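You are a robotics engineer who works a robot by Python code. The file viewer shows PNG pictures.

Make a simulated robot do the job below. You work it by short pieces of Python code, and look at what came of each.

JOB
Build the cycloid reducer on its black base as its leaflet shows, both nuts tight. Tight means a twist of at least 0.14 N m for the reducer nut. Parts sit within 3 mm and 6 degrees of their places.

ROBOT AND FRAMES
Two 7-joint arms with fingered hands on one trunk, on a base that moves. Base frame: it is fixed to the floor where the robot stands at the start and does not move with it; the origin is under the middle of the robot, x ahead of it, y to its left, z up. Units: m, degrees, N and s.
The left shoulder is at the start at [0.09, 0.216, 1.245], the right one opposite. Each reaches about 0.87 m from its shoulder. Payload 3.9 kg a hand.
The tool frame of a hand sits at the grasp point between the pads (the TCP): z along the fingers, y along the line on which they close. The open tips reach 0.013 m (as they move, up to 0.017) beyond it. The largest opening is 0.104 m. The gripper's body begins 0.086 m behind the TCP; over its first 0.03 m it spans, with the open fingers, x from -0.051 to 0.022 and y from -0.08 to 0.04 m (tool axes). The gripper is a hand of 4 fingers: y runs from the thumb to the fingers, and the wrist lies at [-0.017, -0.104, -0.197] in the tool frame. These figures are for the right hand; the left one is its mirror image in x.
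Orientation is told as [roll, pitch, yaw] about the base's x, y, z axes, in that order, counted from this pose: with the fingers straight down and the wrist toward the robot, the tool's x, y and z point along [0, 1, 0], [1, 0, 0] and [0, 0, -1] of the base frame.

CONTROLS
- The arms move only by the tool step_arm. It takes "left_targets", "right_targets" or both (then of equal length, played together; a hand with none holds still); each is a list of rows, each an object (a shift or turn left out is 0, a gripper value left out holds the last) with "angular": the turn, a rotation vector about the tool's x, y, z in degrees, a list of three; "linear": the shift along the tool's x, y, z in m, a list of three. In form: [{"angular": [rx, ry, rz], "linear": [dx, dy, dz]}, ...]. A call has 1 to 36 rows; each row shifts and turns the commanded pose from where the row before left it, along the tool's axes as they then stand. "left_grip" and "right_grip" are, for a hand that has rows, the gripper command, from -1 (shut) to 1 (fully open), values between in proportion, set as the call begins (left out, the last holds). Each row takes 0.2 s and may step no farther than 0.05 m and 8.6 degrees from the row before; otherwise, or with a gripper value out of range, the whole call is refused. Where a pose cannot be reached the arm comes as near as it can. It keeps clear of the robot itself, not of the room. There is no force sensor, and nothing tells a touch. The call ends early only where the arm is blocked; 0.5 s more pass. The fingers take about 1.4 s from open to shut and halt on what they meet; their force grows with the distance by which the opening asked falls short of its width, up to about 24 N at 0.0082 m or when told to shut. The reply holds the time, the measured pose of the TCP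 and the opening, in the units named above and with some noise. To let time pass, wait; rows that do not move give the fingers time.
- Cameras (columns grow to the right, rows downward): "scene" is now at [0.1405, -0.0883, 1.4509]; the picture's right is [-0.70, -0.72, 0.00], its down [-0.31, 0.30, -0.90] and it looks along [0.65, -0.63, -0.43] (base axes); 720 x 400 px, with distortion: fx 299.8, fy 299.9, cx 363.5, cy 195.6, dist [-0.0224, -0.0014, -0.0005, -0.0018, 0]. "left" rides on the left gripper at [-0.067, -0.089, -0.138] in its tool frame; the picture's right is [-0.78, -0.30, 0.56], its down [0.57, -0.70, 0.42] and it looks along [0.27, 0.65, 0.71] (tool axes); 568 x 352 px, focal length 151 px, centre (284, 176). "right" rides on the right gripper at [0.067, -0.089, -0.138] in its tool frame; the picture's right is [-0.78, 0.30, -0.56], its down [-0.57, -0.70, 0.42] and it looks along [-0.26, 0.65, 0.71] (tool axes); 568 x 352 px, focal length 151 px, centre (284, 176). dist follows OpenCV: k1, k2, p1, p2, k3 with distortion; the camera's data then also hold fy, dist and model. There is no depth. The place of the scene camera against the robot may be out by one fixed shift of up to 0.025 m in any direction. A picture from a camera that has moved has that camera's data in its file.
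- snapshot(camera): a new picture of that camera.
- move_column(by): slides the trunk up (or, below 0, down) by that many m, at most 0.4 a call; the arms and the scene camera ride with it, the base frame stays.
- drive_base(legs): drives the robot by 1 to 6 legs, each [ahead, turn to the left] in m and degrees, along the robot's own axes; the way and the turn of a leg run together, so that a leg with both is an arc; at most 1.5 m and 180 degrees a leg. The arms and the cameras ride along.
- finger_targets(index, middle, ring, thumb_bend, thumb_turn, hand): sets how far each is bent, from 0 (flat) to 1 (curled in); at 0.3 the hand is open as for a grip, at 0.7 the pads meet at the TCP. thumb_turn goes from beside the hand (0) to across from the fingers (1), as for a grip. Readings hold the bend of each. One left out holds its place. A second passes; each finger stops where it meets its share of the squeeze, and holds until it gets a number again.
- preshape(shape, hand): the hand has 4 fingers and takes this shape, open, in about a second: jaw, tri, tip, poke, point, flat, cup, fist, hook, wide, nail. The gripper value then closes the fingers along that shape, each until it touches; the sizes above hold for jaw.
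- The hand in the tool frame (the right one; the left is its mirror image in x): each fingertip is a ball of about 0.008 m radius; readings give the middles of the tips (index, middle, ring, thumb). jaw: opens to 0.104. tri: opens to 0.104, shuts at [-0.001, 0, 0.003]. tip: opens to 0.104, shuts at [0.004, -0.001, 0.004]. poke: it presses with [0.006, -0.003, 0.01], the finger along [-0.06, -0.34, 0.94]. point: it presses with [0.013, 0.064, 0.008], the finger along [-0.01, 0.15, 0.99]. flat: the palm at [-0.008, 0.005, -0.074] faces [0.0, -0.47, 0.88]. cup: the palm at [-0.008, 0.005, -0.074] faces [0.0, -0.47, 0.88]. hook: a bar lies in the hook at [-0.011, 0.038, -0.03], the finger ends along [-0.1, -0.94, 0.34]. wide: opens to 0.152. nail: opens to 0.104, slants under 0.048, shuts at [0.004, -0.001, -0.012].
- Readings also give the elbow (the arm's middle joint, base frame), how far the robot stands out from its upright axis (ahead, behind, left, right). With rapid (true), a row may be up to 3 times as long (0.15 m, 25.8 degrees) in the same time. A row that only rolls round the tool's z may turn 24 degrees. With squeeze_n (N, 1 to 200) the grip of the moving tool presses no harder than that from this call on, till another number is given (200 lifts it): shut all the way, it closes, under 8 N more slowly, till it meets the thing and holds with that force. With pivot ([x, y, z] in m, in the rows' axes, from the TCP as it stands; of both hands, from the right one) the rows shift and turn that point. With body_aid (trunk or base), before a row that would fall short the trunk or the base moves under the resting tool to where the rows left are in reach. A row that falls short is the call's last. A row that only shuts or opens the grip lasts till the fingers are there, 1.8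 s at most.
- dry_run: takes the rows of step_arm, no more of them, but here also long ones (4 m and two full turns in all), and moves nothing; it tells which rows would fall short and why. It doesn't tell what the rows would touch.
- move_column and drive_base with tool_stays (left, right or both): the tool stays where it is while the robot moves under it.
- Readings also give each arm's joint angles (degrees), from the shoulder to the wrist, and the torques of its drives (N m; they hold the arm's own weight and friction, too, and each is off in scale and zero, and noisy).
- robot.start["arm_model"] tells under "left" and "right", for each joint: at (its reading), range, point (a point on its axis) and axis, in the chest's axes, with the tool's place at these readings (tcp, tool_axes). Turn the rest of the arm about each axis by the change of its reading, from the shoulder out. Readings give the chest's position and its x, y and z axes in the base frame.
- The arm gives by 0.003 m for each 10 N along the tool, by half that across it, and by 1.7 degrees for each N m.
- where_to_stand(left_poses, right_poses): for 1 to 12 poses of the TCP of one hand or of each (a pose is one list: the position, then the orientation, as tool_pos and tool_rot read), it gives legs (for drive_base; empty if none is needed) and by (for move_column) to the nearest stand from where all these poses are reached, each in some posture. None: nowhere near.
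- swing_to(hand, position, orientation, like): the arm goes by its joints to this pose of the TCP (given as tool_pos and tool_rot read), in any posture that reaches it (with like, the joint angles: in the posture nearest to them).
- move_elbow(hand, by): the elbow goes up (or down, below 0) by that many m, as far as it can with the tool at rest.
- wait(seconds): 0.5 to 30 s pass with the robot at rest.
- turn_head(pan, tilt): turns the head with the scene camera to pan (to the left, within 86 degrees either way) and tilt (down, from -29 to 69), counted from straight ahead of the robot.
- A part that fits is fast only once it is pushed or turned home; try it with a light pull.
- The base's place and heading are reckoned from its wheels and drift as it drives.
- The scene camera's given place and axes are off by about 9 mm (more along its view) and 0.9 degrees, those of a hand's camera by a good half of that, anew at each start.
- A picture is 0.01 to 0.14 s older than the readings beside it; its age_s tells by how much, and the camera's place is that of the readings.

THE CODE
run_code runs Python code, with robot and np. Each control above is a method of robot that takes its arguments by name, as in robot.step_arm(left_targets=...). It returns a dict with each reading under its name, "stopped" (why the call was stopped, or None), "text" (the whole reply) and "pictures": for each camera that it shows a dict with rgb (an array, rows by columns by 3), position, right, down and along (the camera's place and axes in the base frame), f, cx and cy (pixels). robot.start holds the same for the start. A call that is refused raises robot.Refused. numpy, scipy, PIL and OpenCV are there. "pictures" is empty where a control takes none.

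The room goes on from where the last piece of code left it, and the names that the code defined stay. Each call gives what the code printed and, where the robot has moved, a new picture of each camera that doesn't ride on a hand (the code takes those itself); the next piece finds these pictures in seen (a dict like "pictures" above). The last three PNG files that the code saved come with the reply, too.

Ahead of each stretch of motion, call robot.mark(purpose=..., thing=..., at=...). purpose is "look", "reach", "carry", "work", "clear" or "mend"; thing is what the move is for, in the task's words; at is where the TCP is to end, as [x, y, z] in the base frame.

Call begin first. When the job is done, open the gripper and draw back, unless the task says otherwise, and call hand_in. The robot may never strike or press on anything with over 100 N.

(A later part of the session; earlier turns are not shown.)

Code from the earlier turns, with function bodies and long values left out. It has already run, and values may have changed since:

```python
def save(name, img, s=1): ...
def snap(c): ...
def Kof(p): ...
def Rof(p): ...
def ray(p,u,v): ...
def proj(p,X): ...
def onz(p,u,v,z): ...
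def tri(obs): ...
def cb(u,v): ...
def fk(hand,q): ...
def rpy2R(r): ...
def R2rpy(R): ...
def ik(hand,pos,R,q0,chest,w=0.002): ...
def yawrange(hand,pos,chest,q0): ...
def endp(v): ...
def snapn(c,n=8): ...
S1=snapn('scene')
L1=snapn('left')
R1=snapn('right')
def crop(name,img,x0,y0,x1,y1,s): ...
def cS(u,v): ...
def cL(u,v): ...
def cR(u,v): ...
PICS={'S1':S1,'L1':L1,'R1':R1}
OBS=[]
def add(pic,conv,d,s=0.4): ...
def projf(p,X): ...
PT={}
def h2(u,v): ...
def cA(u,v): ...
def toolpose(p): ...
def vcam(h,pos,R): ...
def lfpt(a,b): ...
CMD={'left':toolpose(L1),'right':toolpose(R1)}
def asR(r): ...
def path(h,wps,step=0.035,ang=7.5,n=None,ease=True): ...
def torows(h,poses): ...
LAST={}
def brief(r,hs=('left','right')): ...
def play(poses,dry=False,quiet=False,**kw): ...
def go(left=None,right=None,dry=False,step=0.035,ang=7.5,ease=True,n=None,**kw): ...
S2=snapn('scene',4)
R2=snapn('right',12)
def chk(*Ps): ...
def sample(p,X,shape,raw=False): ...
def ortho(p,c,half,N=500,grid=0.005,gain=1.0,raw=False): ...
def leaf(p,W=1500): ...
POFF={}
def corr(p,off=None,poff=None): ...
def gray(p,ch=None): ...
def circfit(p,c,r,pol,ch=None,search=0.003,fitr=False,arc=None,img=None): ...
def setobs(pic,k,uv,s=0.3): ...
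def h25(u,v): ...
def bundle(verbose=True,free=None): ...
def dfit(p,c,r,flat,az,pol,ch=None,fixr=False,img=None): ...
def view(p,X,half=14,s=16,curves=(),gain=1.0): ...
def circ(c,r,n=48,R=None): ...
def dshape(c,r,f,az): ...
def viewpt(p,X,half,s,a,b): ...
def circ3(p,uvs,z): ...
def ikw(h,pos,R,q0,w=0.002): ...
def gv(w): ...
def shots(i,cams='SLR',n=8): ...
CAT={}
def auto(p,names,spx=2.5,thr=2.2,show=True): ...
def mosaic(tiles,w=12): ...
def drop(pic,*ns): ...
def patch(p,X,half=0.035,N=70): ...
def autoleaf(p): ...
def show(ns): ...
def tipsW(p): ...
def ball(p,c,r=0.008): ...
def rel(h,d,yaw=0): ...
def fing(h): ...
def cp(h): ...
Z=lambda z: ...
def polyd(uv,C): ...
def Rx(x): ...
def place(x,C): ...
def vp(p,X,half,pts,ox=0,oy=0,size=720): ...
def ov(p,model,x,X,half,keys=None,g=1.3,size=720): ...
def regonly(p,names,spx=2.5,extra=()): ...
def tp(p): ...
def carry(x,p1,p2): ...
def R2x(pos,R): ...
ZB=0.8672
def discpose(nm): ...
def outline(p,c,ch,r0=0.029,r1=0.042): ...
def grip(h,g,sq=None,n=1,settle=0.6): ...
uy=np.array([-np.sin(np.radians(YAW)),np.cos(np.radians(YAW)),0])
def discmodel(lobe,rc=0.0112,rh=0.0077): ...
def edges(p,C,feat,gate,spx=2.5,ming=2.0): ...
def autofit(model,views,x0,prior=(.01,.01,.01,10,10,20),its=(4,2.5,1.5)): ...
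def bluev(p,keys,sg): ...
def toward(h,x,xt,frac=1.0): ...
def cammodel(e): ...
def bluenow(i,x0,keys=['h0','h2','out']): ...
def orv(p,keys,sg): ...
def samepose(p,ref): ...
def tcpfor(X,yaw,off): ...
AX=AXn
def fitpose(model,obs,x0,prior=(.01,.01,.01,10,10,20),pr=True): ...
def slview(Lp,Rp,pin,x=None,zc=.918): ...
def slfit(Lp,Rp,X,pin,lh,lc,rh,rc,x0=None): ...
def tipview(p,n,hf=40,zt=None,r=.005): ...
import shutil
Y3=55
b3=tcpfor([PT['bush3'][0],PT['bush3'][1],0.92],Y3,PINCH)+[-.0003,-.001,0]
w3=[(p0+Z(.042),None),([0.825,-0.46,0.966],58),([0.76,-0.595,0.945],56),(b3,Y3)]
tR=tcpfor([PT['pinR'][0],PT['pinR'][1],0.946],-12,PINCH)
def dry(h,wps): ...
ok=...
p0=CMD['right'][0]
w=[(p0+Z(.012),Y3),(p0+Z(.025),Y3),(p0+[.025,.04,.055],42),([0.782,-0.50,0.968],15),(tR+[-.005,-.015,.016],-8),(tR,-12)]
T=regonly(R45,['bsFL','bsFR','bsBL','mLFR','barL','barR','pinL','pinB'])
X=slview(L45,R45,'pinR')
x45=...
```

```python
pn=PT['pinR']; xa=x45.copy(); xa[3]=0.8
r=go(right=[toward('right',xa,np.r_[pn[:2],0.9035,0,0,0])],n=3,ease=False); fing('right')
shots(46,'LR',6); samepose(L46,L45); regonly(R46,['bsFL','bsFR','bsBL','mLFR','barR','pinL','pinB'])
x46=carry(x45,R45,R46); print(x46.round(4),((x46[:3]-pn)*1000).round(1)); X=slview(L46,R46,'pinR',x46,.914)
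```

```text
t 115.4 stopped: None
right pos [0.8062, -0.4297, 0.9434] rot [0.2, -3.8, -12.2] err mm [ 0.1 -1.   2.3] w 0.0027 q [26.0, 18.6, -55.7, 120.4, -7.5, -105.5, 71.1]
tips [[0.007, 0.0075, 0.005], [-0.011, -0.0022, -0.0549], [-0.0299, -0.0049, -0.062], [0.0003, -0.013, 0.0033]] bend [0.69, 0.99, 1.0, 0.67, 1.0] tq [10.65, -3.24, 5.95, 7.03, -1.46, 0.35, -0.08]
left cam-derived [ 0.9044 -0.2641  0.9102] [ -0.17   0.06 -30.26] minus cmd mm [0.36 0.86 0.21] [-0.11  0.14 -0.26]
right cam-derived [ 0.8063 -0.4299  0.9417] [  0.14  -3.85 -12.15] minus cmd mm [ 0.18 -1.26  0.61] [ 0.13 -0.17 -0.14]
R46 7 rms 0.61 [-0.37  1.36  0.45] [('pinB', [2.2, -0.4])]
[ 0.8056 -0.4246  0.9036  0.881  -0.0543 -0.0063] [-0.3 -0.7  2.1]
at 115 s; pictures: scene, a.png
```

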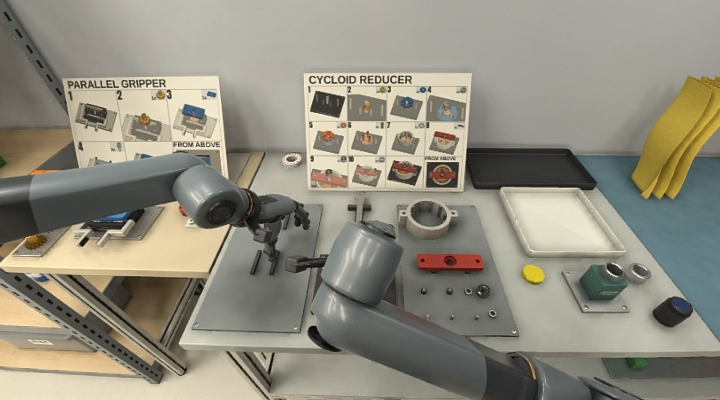

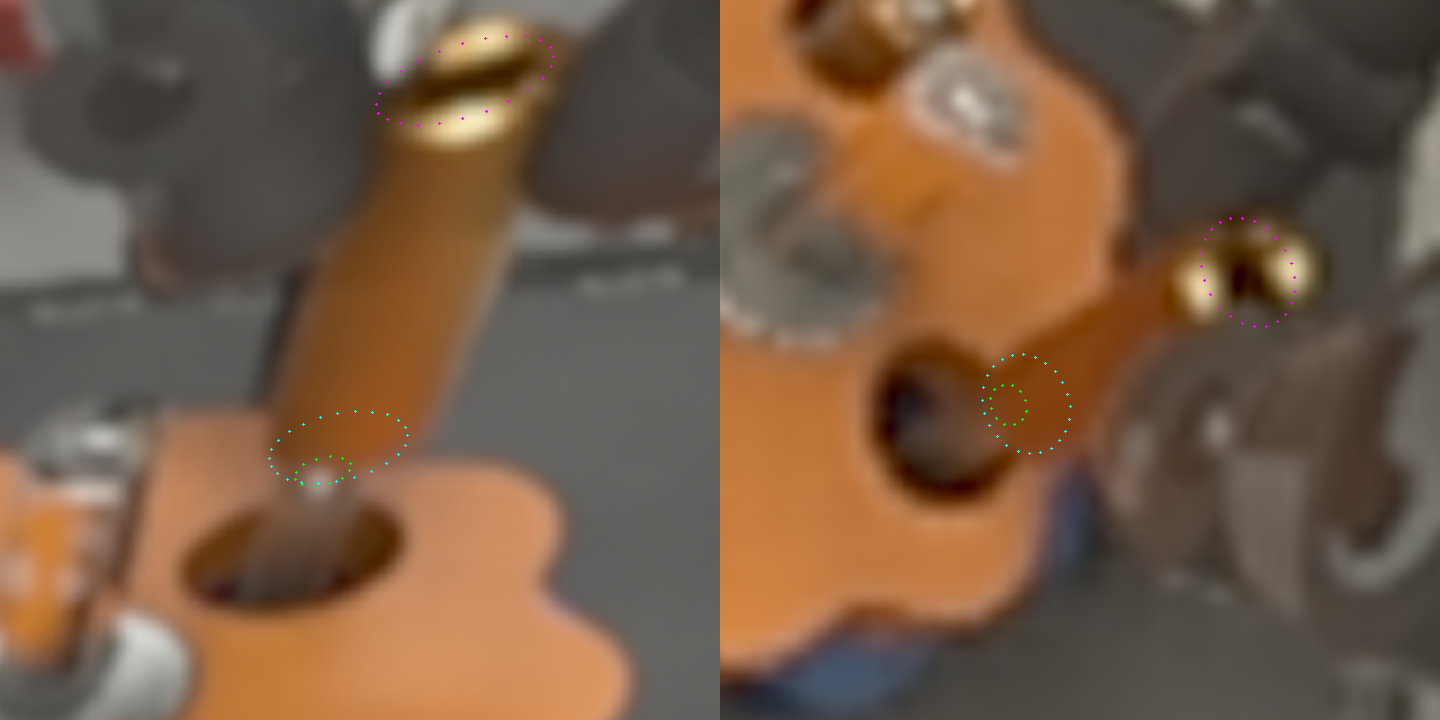

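```python
r=go(right=[rel('right',[0.0004,0.0009,-0.001]),rel('right',[0.0004,0.0009,-0.008])],n=4,ease=False); fing('right')
shots(47,'LR',4); samepose(L47,L45); regonly(R47,['bsFL','bsFR','bsBL','mLFR','barR','pinL'])
x47=carry(x45,R45,R47); print(x47.round(4),((x47[:3]-pn)*1000).round(1)); X=slview(L47,R47,'pinR',x47,.908)
```

```text
t 116.6 stopped: None
right pos [0.8072, -0.4276, 0.9355] rot [0.2, -3.8, -12.2] err mm [0.7 0.2 2.4] w 0.0027 q [25.6, 18.7, -56.2, 119.5, -7.9, -104.4, 71.6]
tips [[0.007, 0.0075, 0.005], [-0.011, -0.0022, -0.0549], [-0.0299, -0.0049, -0.062], [0.0003, -0.013, 0.0033]] bend [0.69, 0.99, 1.0, 0.67, 1.0] tq [10.4, -3.72, 5.91, 6.63, -1.47, 0.34, -0.08]
left cam-derived [ 0.9043 -0.2642  0.9102] [ -0.16   0.06 -30.26] minus cmd mm [0.27 0.76 0.22] [-0.11  0.13 -0.26]
right cam-derived [ 0.8067 -0.428   0.9344] [  0.12  -3.82 -12.12] minus cmd mm [ 0.14 -0.24  1.27] [ 0.12 -0.13 -0.11]
R47 5 rms 0.1 [0.1  0.84 0.11] []
[ 0.8064 -0.4233  0.8959  0.8646 -0.0338  0.0153] [ 0.5  0.6 -5.5]
at 117 s; pictures: scene, a.png
```

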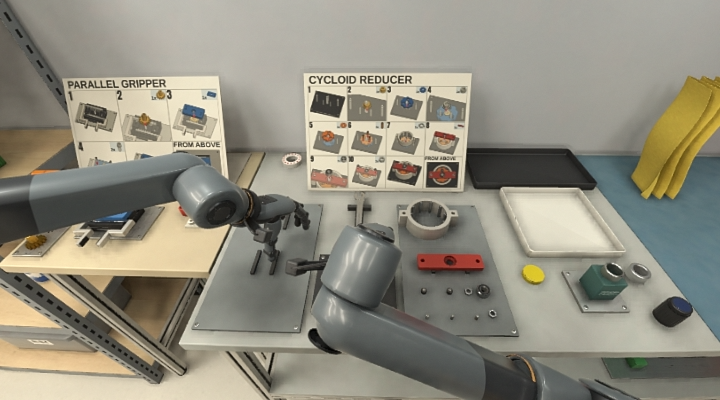

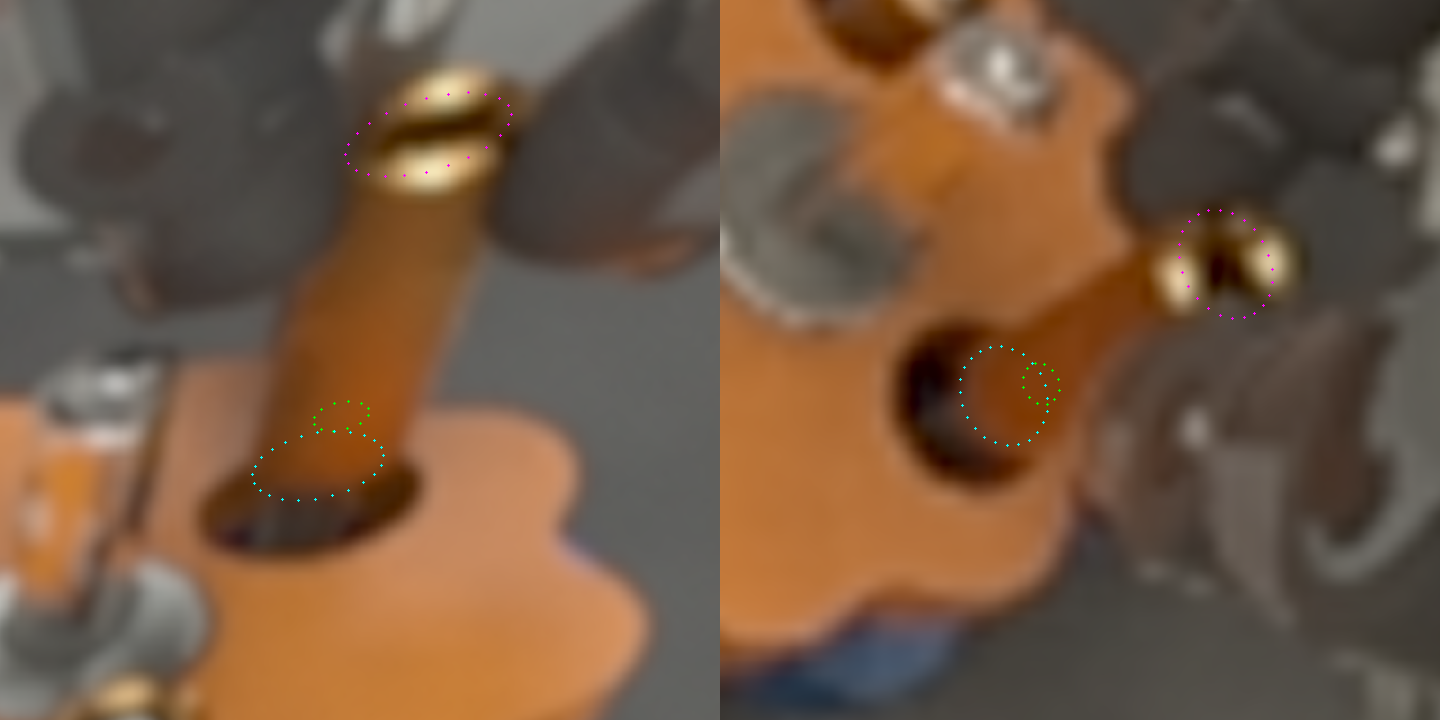

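```python
r=go(right=[rel('right',[-0.0002,-0.0004,-0.0185])],n=6); fing('right')
shots(48,'LR',4); samepose(L48,L45); regonly(R48,['bsFL','bsFR','bsBL','mLFR','barR','pinL'])
x48=carry(x45,R45,R48); print(x48.round(4),((x48[:3]-pn)*1000).round(1)); X=slview(L48,R48,'pinR',x48,.9)
shutil.copy('a.png','b.png')
if x48[2]<0.879:
    robot.mark(purpose='clear',thing='third sleeve',at=[0.806,-0.428,0.96])
    grip('right',gv(0.02),settle=0)
    shots(49,'LR',4); samepose(L49,L45); samepose(R49,R48); X=slview(L49,R49,'pinR',np.r_[pn[:2],ZB,0,0,0],.9)
```

```text
t 117.9 stopped: None
right pos [0.8069, -0.4278, 0.9177] rot [0.1, -3.9, -12.3] err mm [0.6 0.4 3.1] w 0.0025 q [24.0, 19.4, -57.3, 118.2, -9.1, -101.7, 72.6]
tips [[0.0071, 0.0078, 0.0047], [-0.011, -0.0022, -0.0549], [-0.0299, -0.0049, -0.062], [0.0003, -0.013, 0.0033]] bend [0.69, 0.99, 1.0, 0.67, 1.0] tq [9.78, -3.27, 5.39, 6.94, -1.15, 0.21, -0.12]
left cam-derived [ 0.9044 -0.2643  0.9102] [ -0.16   0.07 -30.26] minus cmd mm [0.45 0.68 0.2 ] [-0.1   0.14 -0.26]
right cam-derived [ 0.8068 -0.4276  0.9157] [  0.17  -3.82 -12.19] minus cmd mm [0.46 0.58 1.11] [ 0.17 -0.15 -0.18]
R48 5 rms 0.15 [-0.35  0.45  0.03] []
[ 0.8061 -0.4233  0.8772  0.8899 -0.0258 -0.0466] [  0.1   0.6 -24.2]
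t 119.4 stopped: None
right pos [0.8066, -0.4276, 0.9174] rot [0.3, -3.8, -12.2] err mm [0.3 0.6 2.8] w 0.0196 q [24.6, 19.9, -57.7, 118.3, -8.4, -101.8, 73.4]
tips [[0.0074, 0.0171, 0.0035], [-0.0104, -0.004, -0.0475], [-0.0308, -0.0072, -0.0542], [-0.0001, -0.0198, 0.0028]] bend [0.63, 0.93, 0.95, 0.63, 1.0] tq [10.72, -3.83, 5.99, 6.81, -1.41, 0.25, -0.12]
left cam-derived [ 0.9043 -0.2642  0.9103] [ -0.16   0.05 -30.25] minus cmd mm [0.28 0.77 0.33] [-0.11  0.13 -0.25]
right cam-derived [ 0.8065 -0.4275  0.9154] [  0.16  -3.76 -12.17] minus cmd mm [0.14 0.69 0.83] [ 0.17 -0.08 -0.16]
at 119 s; pictures: scene, b.png, a.png
```

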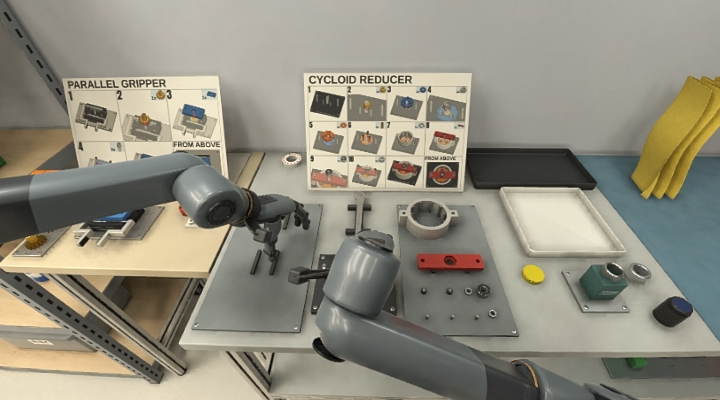

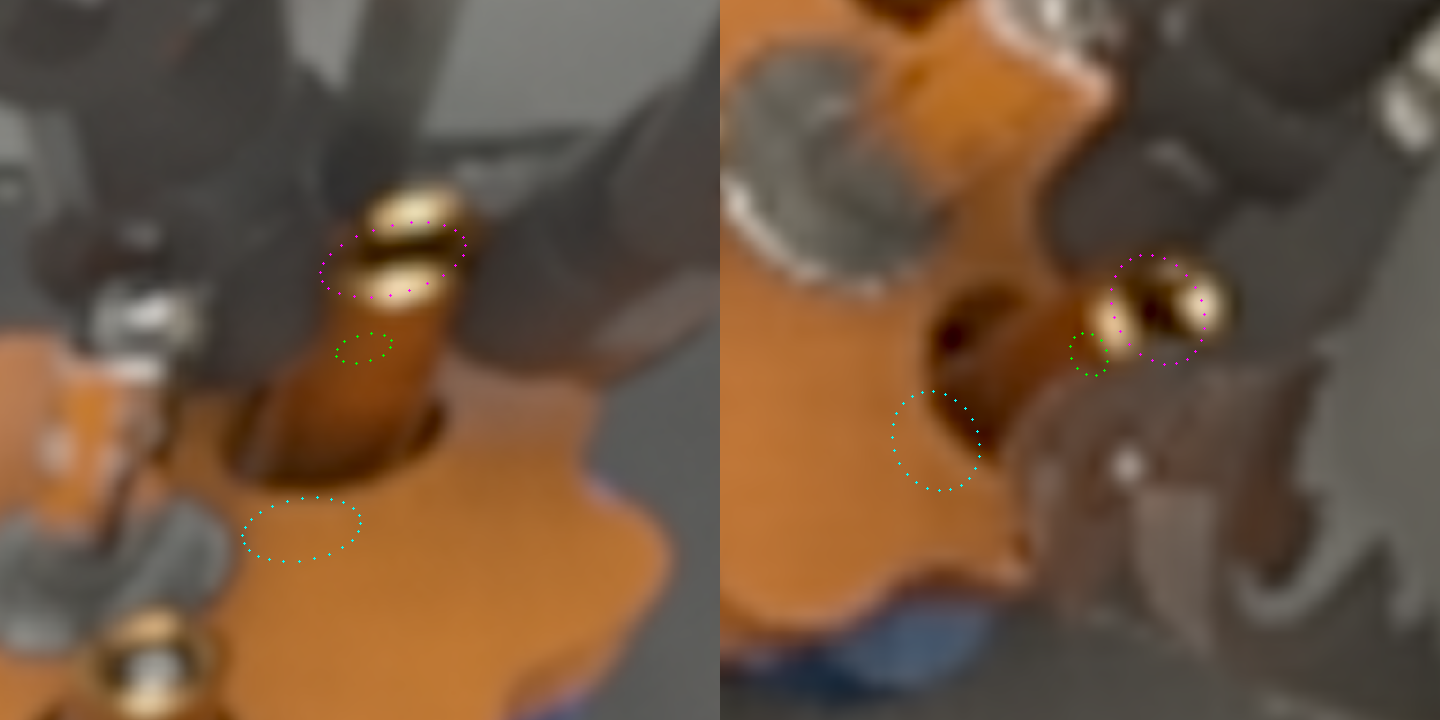

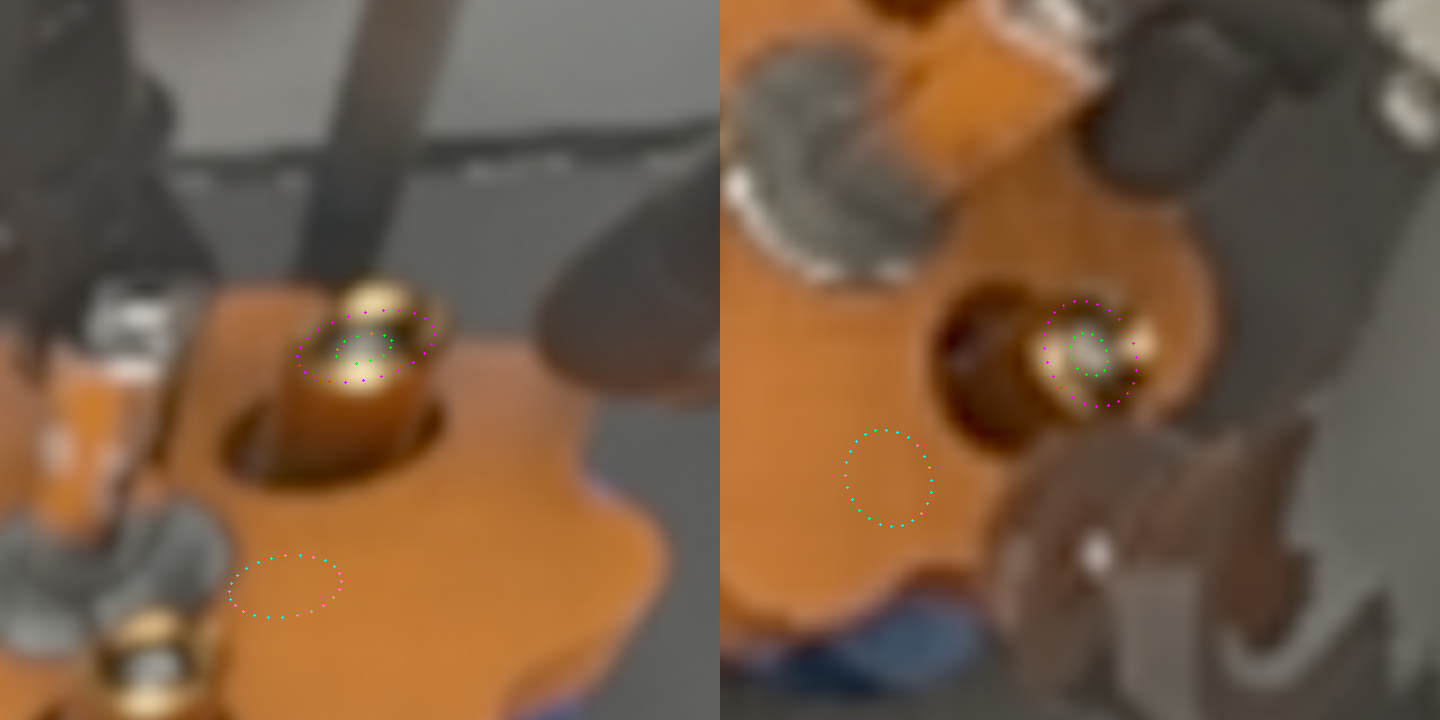

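```python
show(['ringL','ringR','barL','barR'])
cRg=(PT['ringL']+PT['ringR'])/2; cBar=(PT['barL']+PT['barR'])/2
dv=PT['ringL']-PT['ringR']; print(cRg,np.linalg.norm(dv),np.degrees(np.arctan2(dv[1],dv[0]))-90)
dv=PT['barL']-PT['barR']; print(cBar,np.linalg.norm(dv),np.degrees(np.arctan2(dv[1],dv[0]))-90)
dv=PT['studL']-PT['studR']; print(np.linalg.norm(dv),np.degrees(np.arctan2(dv[1],dv[0]))-90)
save('a.png',np.hstack([ortho(P,cRg,0.075,500,grid=.01) for P in (L1,S2 if 0 else S1,R3)]))
save('b.png',np.hstack([ortho(P,cBar,0.075,500,grid=.01) for P in (L1,S1,R2)]))
save('c.png',np.hstack([view(L33,cRg-Z(.015),50,7),view(R1,cRg-Z(.015),30,700/60)]))
```

```text
ringL [ 0.959  -0.5485  0.896 ]; ringR [ 0.9505 -0.6621  0.896 ]; barL [ 0.8537 -0.5468  0.8779]; barR [ 0.8454 -0.6599  0.878 ]
[ 0.95477295 -0.60529232  0.89599279] 0.1138978630030282 -4.276789340699665
[ 0.84956881 -0.60332458  0.87797297] 0.11345017938901956 -4.195650615822089
0.1142837947549693 -4.157675085357269
at 119 s; pictures: a.png, b.png, c.png
```

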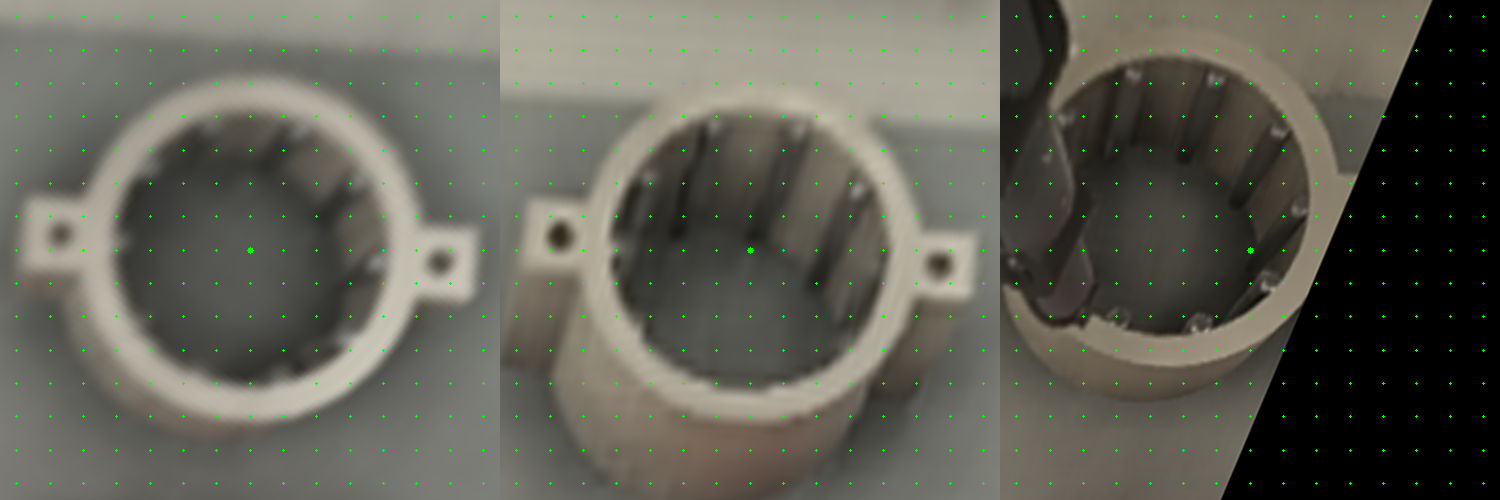

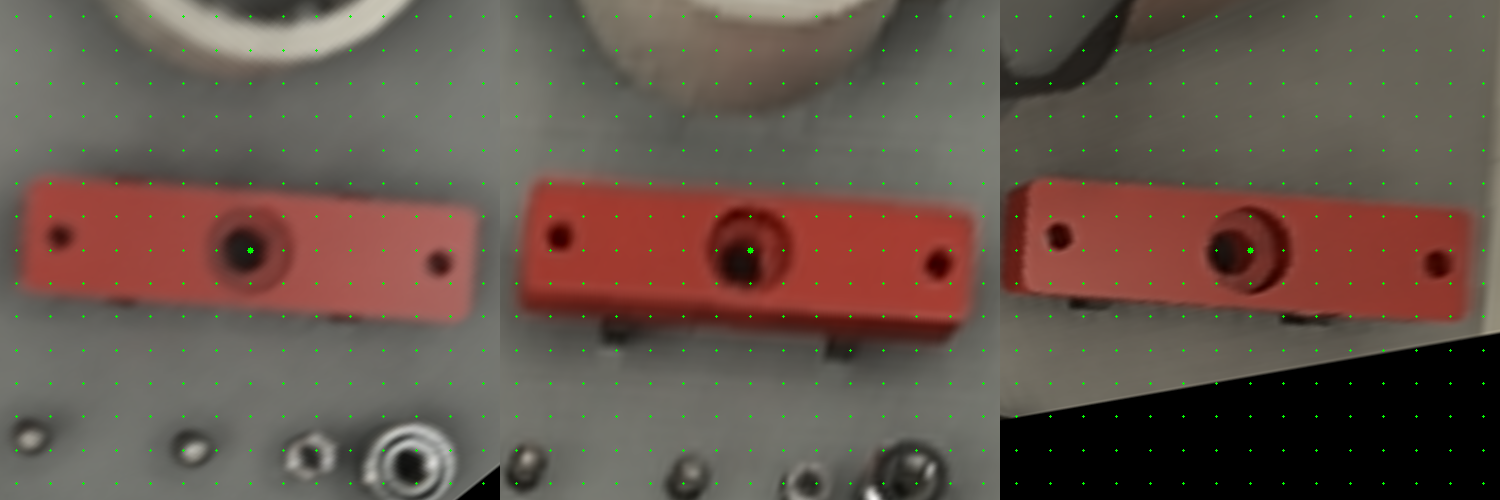

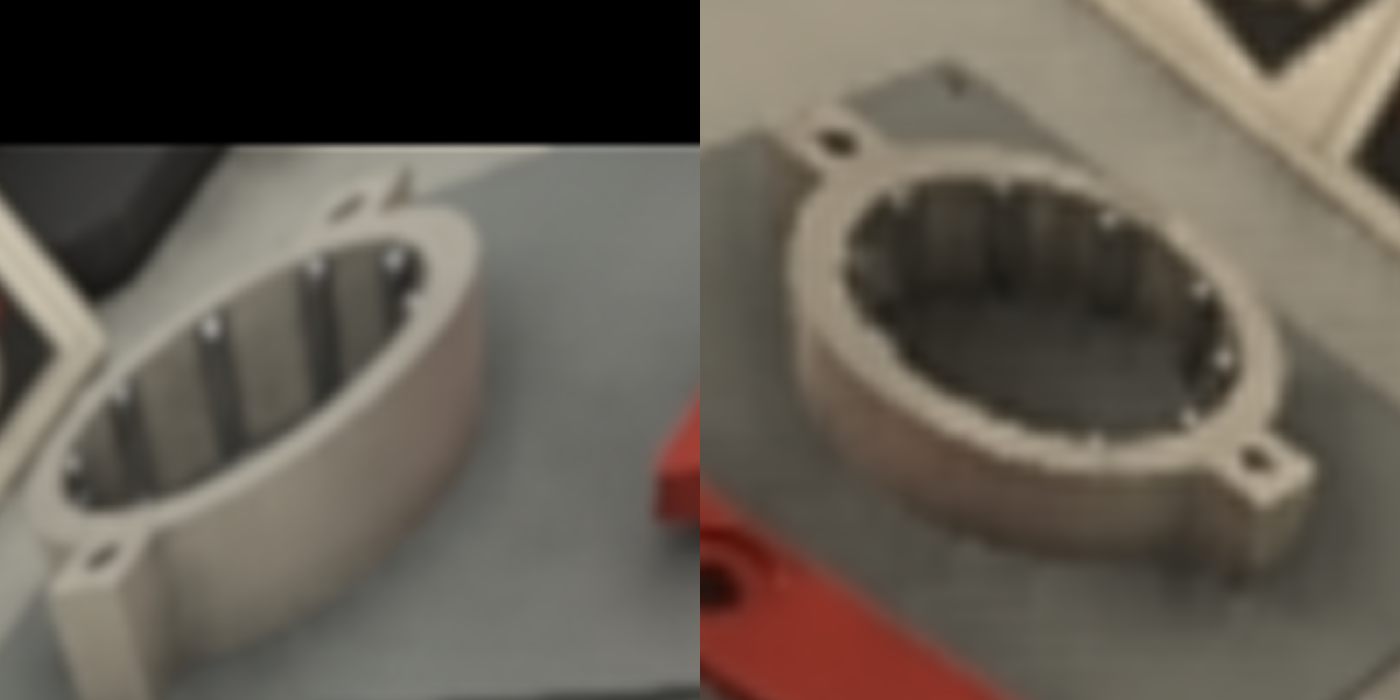

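```python
shots(50,'S'); regonly(S50,['mLFL','barL','barR','mLFR'],1.0)
POFF['S50']=np.zeros(6)
c2=cRg+[0.016,0.024,0]
save('a.png',np.hstack([ortho(P,c2,0.08,500,grid=.01) for P in (S50,R35,L33)]))
save('b.png',np.hstack([ortho(P,c2,0.08,500,grid=.01) for P in (R2,R25,L19)]))
```

```text
S50 4 rms 0.31 [ 0.21  0.01 -0.04] []
at 119 s; pictures: a.png, b.png
```

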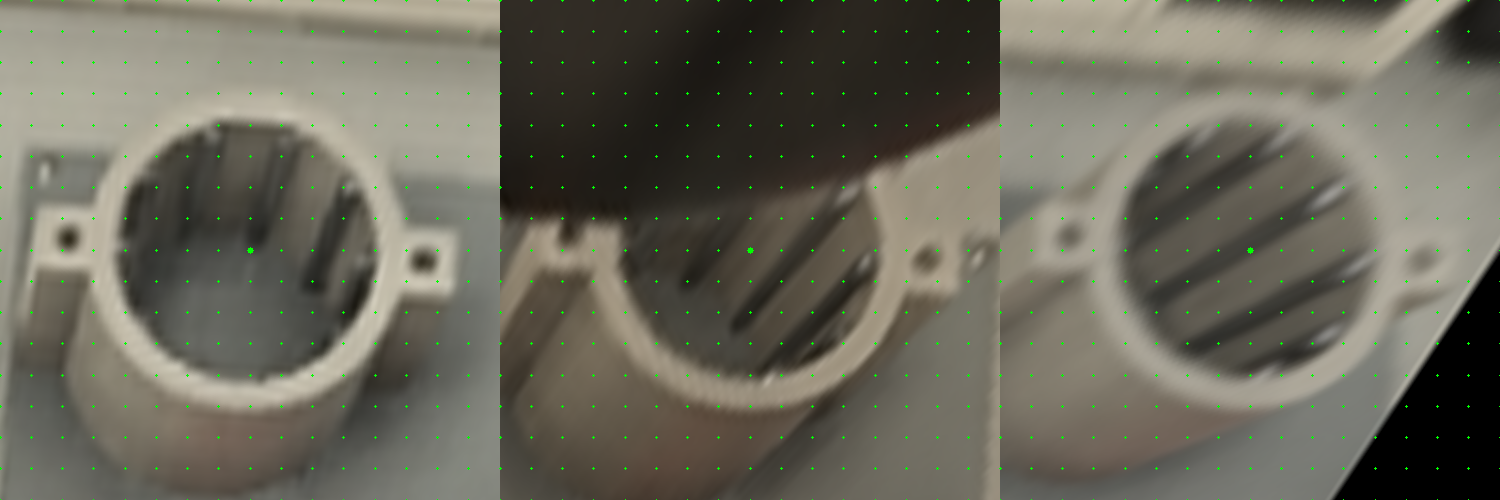

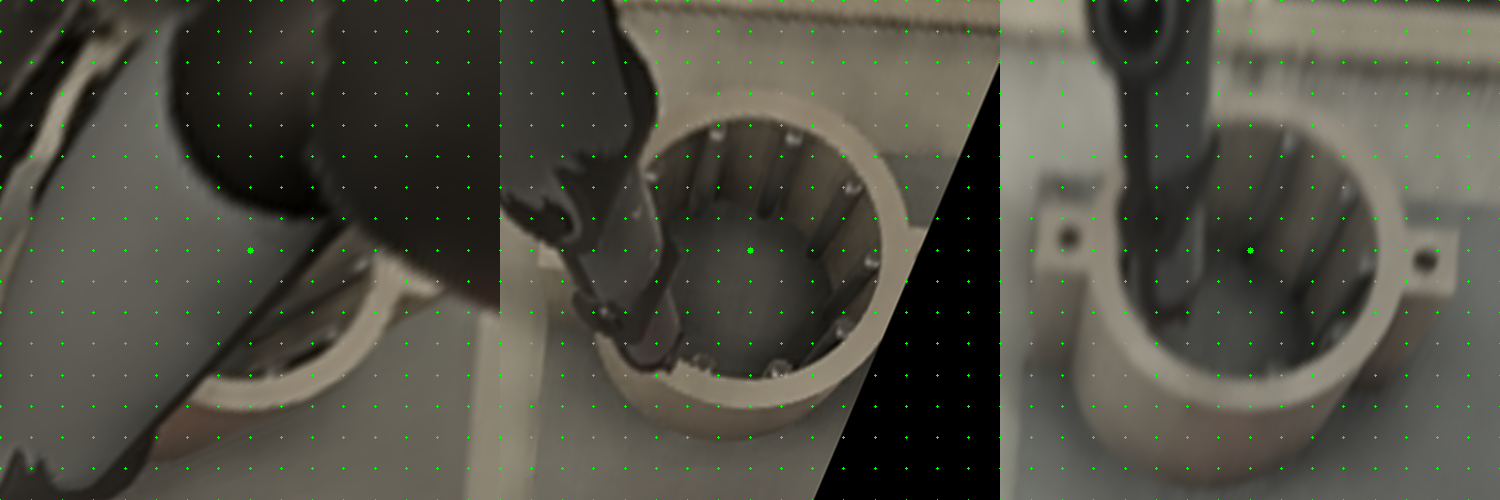

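```python
drop('L33','ringL','ringR')
for n,d in (('ringL',0.057),('ringR',-0.057)):
    PT[n+'2']=np.array([0.971,-0.5803,0.896])+d*uy; CAT[n+'2']=CAT[n]
auto(S50,['ringL2','ringR2'],1.5); auto(L19,['ringL2','ringR2'],2); auto(L33,['ringL2'],2); auto(R35,['ringR2'],2)
for n in ('ringL2','ringR2'):
    X_,e=tri([(corr(PICS[o[0]]),o[2],o[3]) for o in OBS if o[1]==n]); PT[n]=X_; print(n,X_.round(4),e)
cRg=(PT['ringL2']+PT['ringR2'])/2; dv=PT['ringL2']-PT['ringR2']; yRg=np.degrees(np.arctan2(dv[1],dv[0]))-90; print(cRg,yRg)
YR=20; tG=tcpfor([cRg[0],cRg[1],0.93],YR,[-0.005,0,0])
p0=CMD['right'][0]
w=[(p0+Z(.042),None),([0.825,-0.45,0.968],-5),([0.93,-0.55,0.96],14),(tG,YR)]
ok=dry('right',w+[(tG-Z(.036),YR),(tG+Z(.05),YR),(tcpfor([AX[0],AX[1],0.975],YR,[-0.005,0,0]),YR),(tcpfor([AX[0],AX[1],0.90],YR,[-0.005,0,0]),YR)])
if ok:
    robot.mark(purpose='reach',thing='ring',at=[float(tG[0]),float(tG[1]),0.894])
    r=go(right=w,step=0.03,right_grip=0.6)
    r=robot.preshape(shape='wide',hand='right'); LAST.update(r); fing('right'); print(r['right_width'])
    shots(51,'SR',6); save('r.png',R51['rgb'],2.5)
```

```text
ringL2 [ 0.9748 -0.5234  0.896 ] [0.0003, 0.0003, 0.0002]
ringR2 [ 0.9668 -0.637   0.8965] [0.0001, 0.0001, 0.0]
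[ 0.97079882 -0.58019185  0.89620609] -3.983002657638451
every row is in reach
t 122.2 stopped: None
right pos [0.9724, -0.576, 0.9351] rot [-0.1, 0.2, 19.9] err mm [ 3.3 -0.5  5.1] w 0.0849 q [32.7, 34.2, -29.5, 99.7, 35.4, -73.0, 19.8]
tips [[0.0151, 0.0812, -0.0149], [-0.0111, 0.0831, -0.0122], [-0.0366, 0.0791, -0.0129], [-0.0003, -0.083, -0.0128]] bend [0.14, 0.17, 0.16, 0.0, 0.96] tq [15.61, 3.33, 8.46, 6.36, -1.13, 0.73, -0.1]
0.1448
right cam-derived [ 0.9707 -0.5754  0.9338] [-0.05  0.05 19.91] minus cmd mm [1.65 0.1  3.78] [-0.07  0.03 -0.09]
at 123 s; pictures: scene, r.png
```

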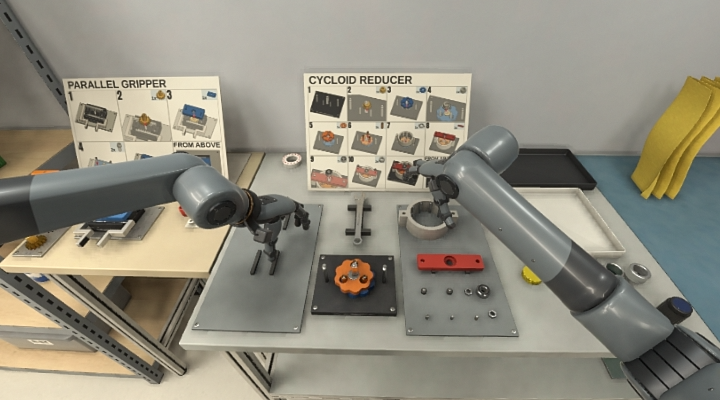

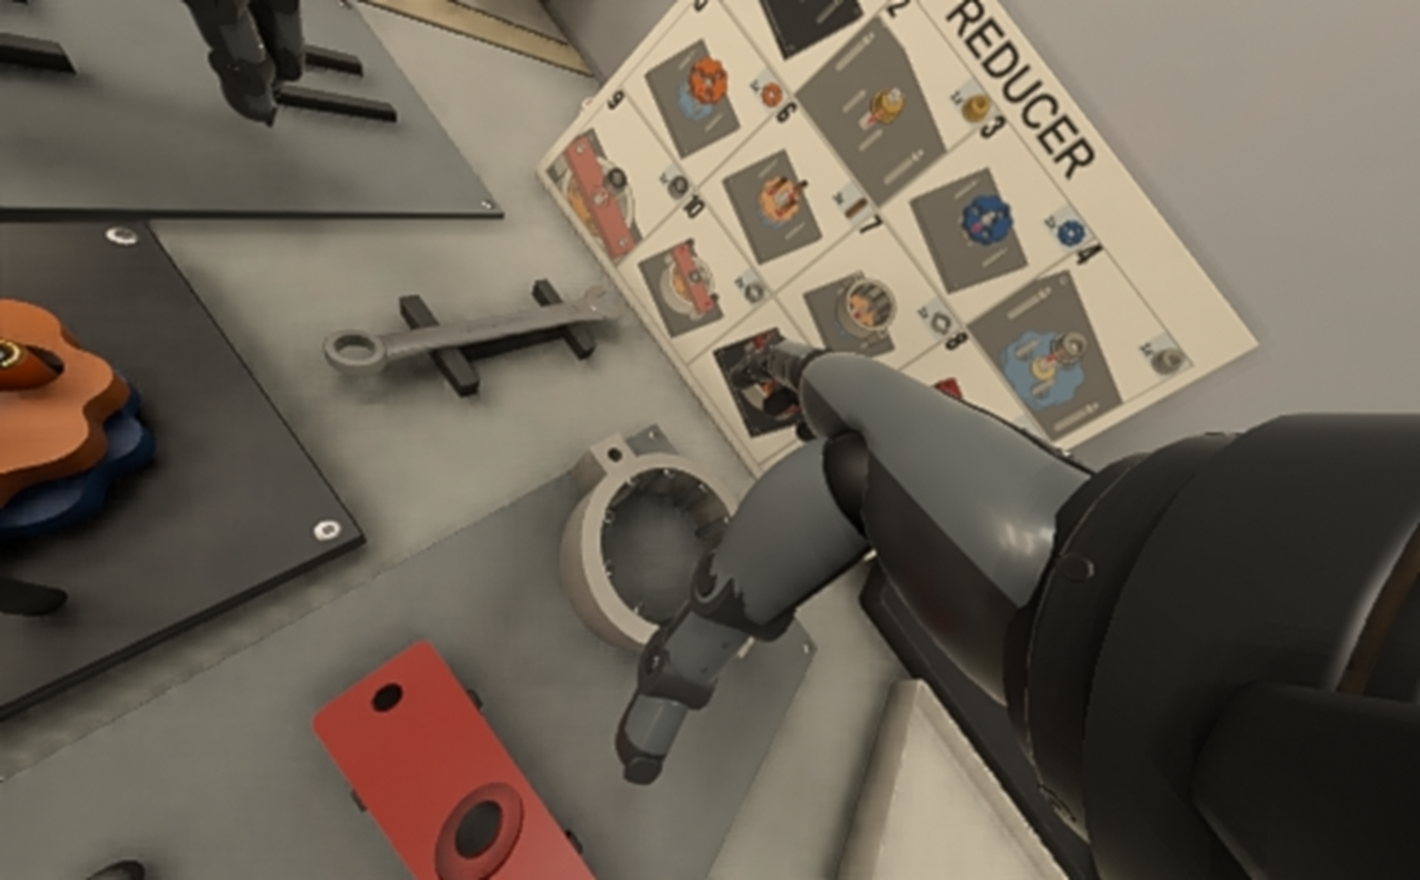

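```python
r=go(right=[([tG[0]-.001,tG[1],0.888],YR)],step=0.012,right_grip=0.7); fing('right'); cp('right')
grip('right',-1,20)
shots(52,'SLR',6)
save('a.png',np.hstack([view(R52,cRg,70,5,[circ(cRg,.051),circ(PT['ringL2'],.0042)],1.3),view(S52,cRg,40,700/80,[circ(cRg,.051),circ(PT['ringL2'],.0042)],1.3)]))
```

```text
t 124.9 stopped: None
right pos [0.9702, -0.5758, 0.8907] rot [-0.2, 0.2, 19.8] err mm [ 2.1 -0.3  2.7] w 0.1288 q [29.9, 32.8, -31.6, 96.4, 32.7, -67.6, 19.2]
tips [[0.0141, 0.0704, -0.0052], [-0.0112, 0.0731, -0.0043], [-0.0359, 0.0724, -0.0081], [0.0, -0.0714, -0.004]] bend [0.23, 0.23, 0.21, 0.0, 0.97] tq [15.38, 3.06, 8.08, 6.83, -1.04, 0.63, -0.1]
right cam-derived [ 0.9693 -0.5746  0.8896] [-0.19  0.15 19.82] minus cmd mm [1.2  0.84 1.6 ] [-0.23  0.07 -0.18]
t 127.6 stopped: None
right pos [0.9675, -0.5746, 0.8942] rot [-0.1, 0.3, 19.7] err mm [-0.6  0.9  6.2] w 0.0997 q [29.9, 32.9, -31.6, 96.7, 32.7, -67.9, 19.3]
tips [[0.0121, 0.0546, 0.0041], [-0.0114, 0.0561, 0.0034], [-0.034, 0.051, -0.0005], [-0.0002, -0.0595, 0.0022]] bend [0.34, 0.33, 0.37, 0.34, 0.98] tq [14.01, 3.5, 7.62, 5.11, -1.19, 0.73, -0.2]
left cam-derived [ 0.9026 -0.2657  0.9114] [ -0.2    0.08 -30.27] minus cmd mm [-1.41 -0.73  1.45] [-0.14  0.17 -0.27]
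right cam-derived [ 0.9673 -0.5758  0.8917] [-0.09  0.16 19.67] minus cmd mm [-0.79 -0.31  3.66] [-0.14  0.12 -0.33]
at 128 s; pictures: scene, a.png
```

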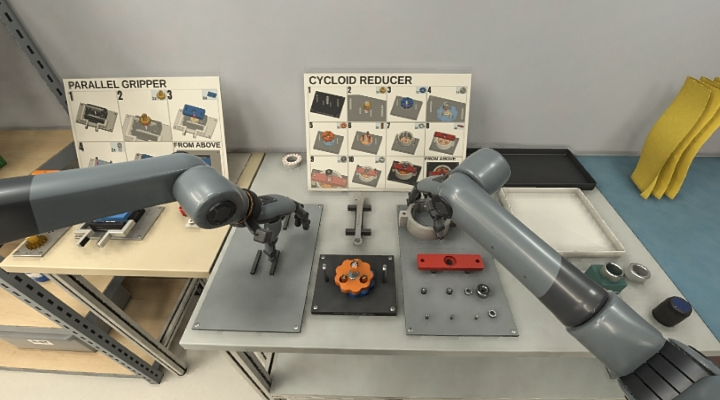

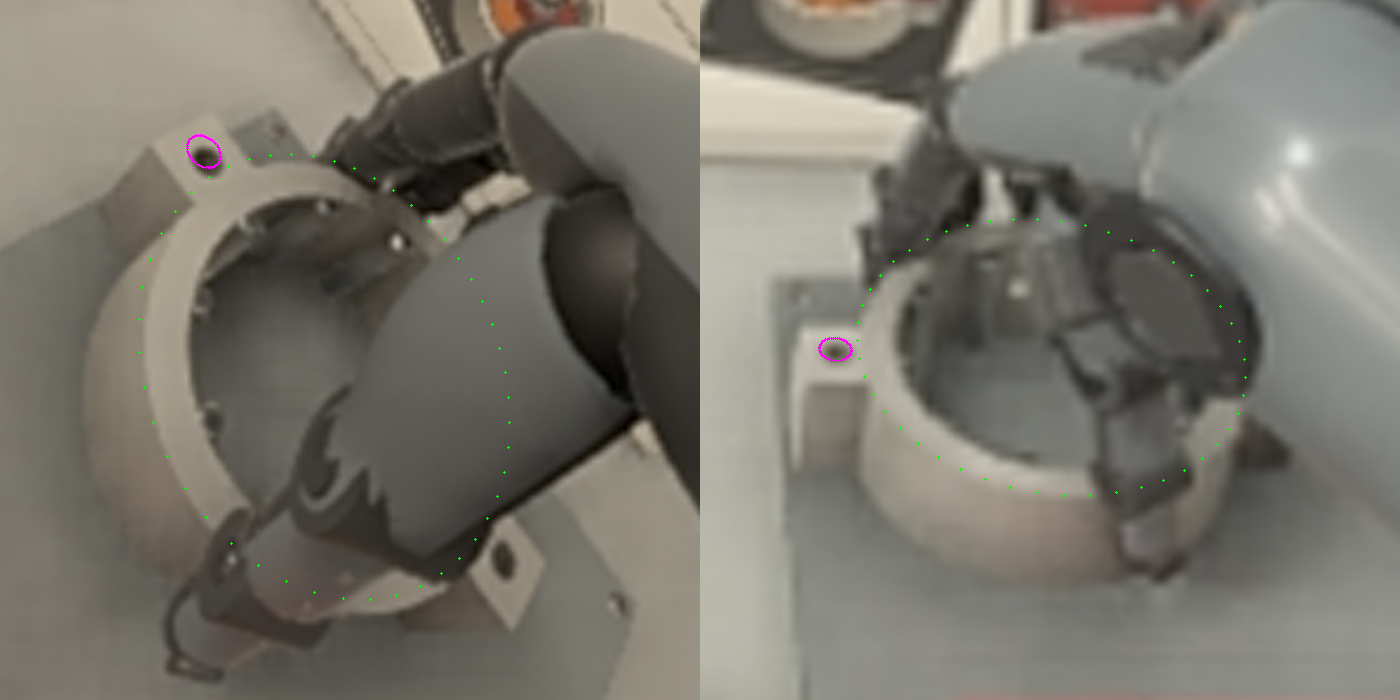

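```python
p0=CMD['right'][0]; tH=tcpfor([AX[0],AX[1],0.967],YR,[-0.005,0.001,0])
robot.mark(purpose='carry',thing='ring',at=[float(tH[0]),float(tH[1]),0.90])
w=[(p0+Z(.03),YR),([0.94,-0.545,0.972],YR),([0.84,-0.425,0.982],YR),(tH,YR)]
r=go(right=w,step=0.022); fing('right')
shots(53,'SLR',6); regonly(L53,['bsBL','bsFL','bsFR','mLFR']); T=regonly(R53,['bsFL','bsFR','bsBL','mLFR','mLFL','barL','barR']); save('c.png',mosaic(T))
save('l.png',L53['rgb'],2.5);save('r.png',R53['rgb'],2.5)
```

```text
t 131.0 stopped: None
right pos [0.8171, -0.4014, 0.9699] rot [0.1, 0.1, 20.2] err mm [ 1.1 -0.3  2.9] w 0.101 q [30.6, 22.9, -48.6, 123.7, 15.2, -93.3, 45.1]
tips [[0.0121, 0.0546, 0.0041], [-0.0106, 0.0557, 0.0041], [-0.0343, 0.05, 0.0001], [-0.0008, -0.0586, 0.0018]] bend [0.33, 0.33, 0.37, 0.35, 0.98] tq [13.62, -3.05, 8.66, 7.94, -1.78, 0.88, -0.12]
left cam-derived [ 0.9049 -0.2644  0.9102] [ -0.17   0.15 -30.11] minus cmd mm [0.93 0.64 0.17] [-0.07  0.22 -0.11]
right cam-derived [ 0.8143 -0.4009  0.9672] [ 0.07  0.08 20.24] minus cmd mm [-1.75  0.15  0.19] [0.04 0.1  0.24]
L53 3 rms 0.11 [-0.3   0.13  0.05] []
R53 6 rms 0.34 [1.58 0.54 0.27] []
at 131 s; pictures: scene, c.png, l.png, r.png
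```

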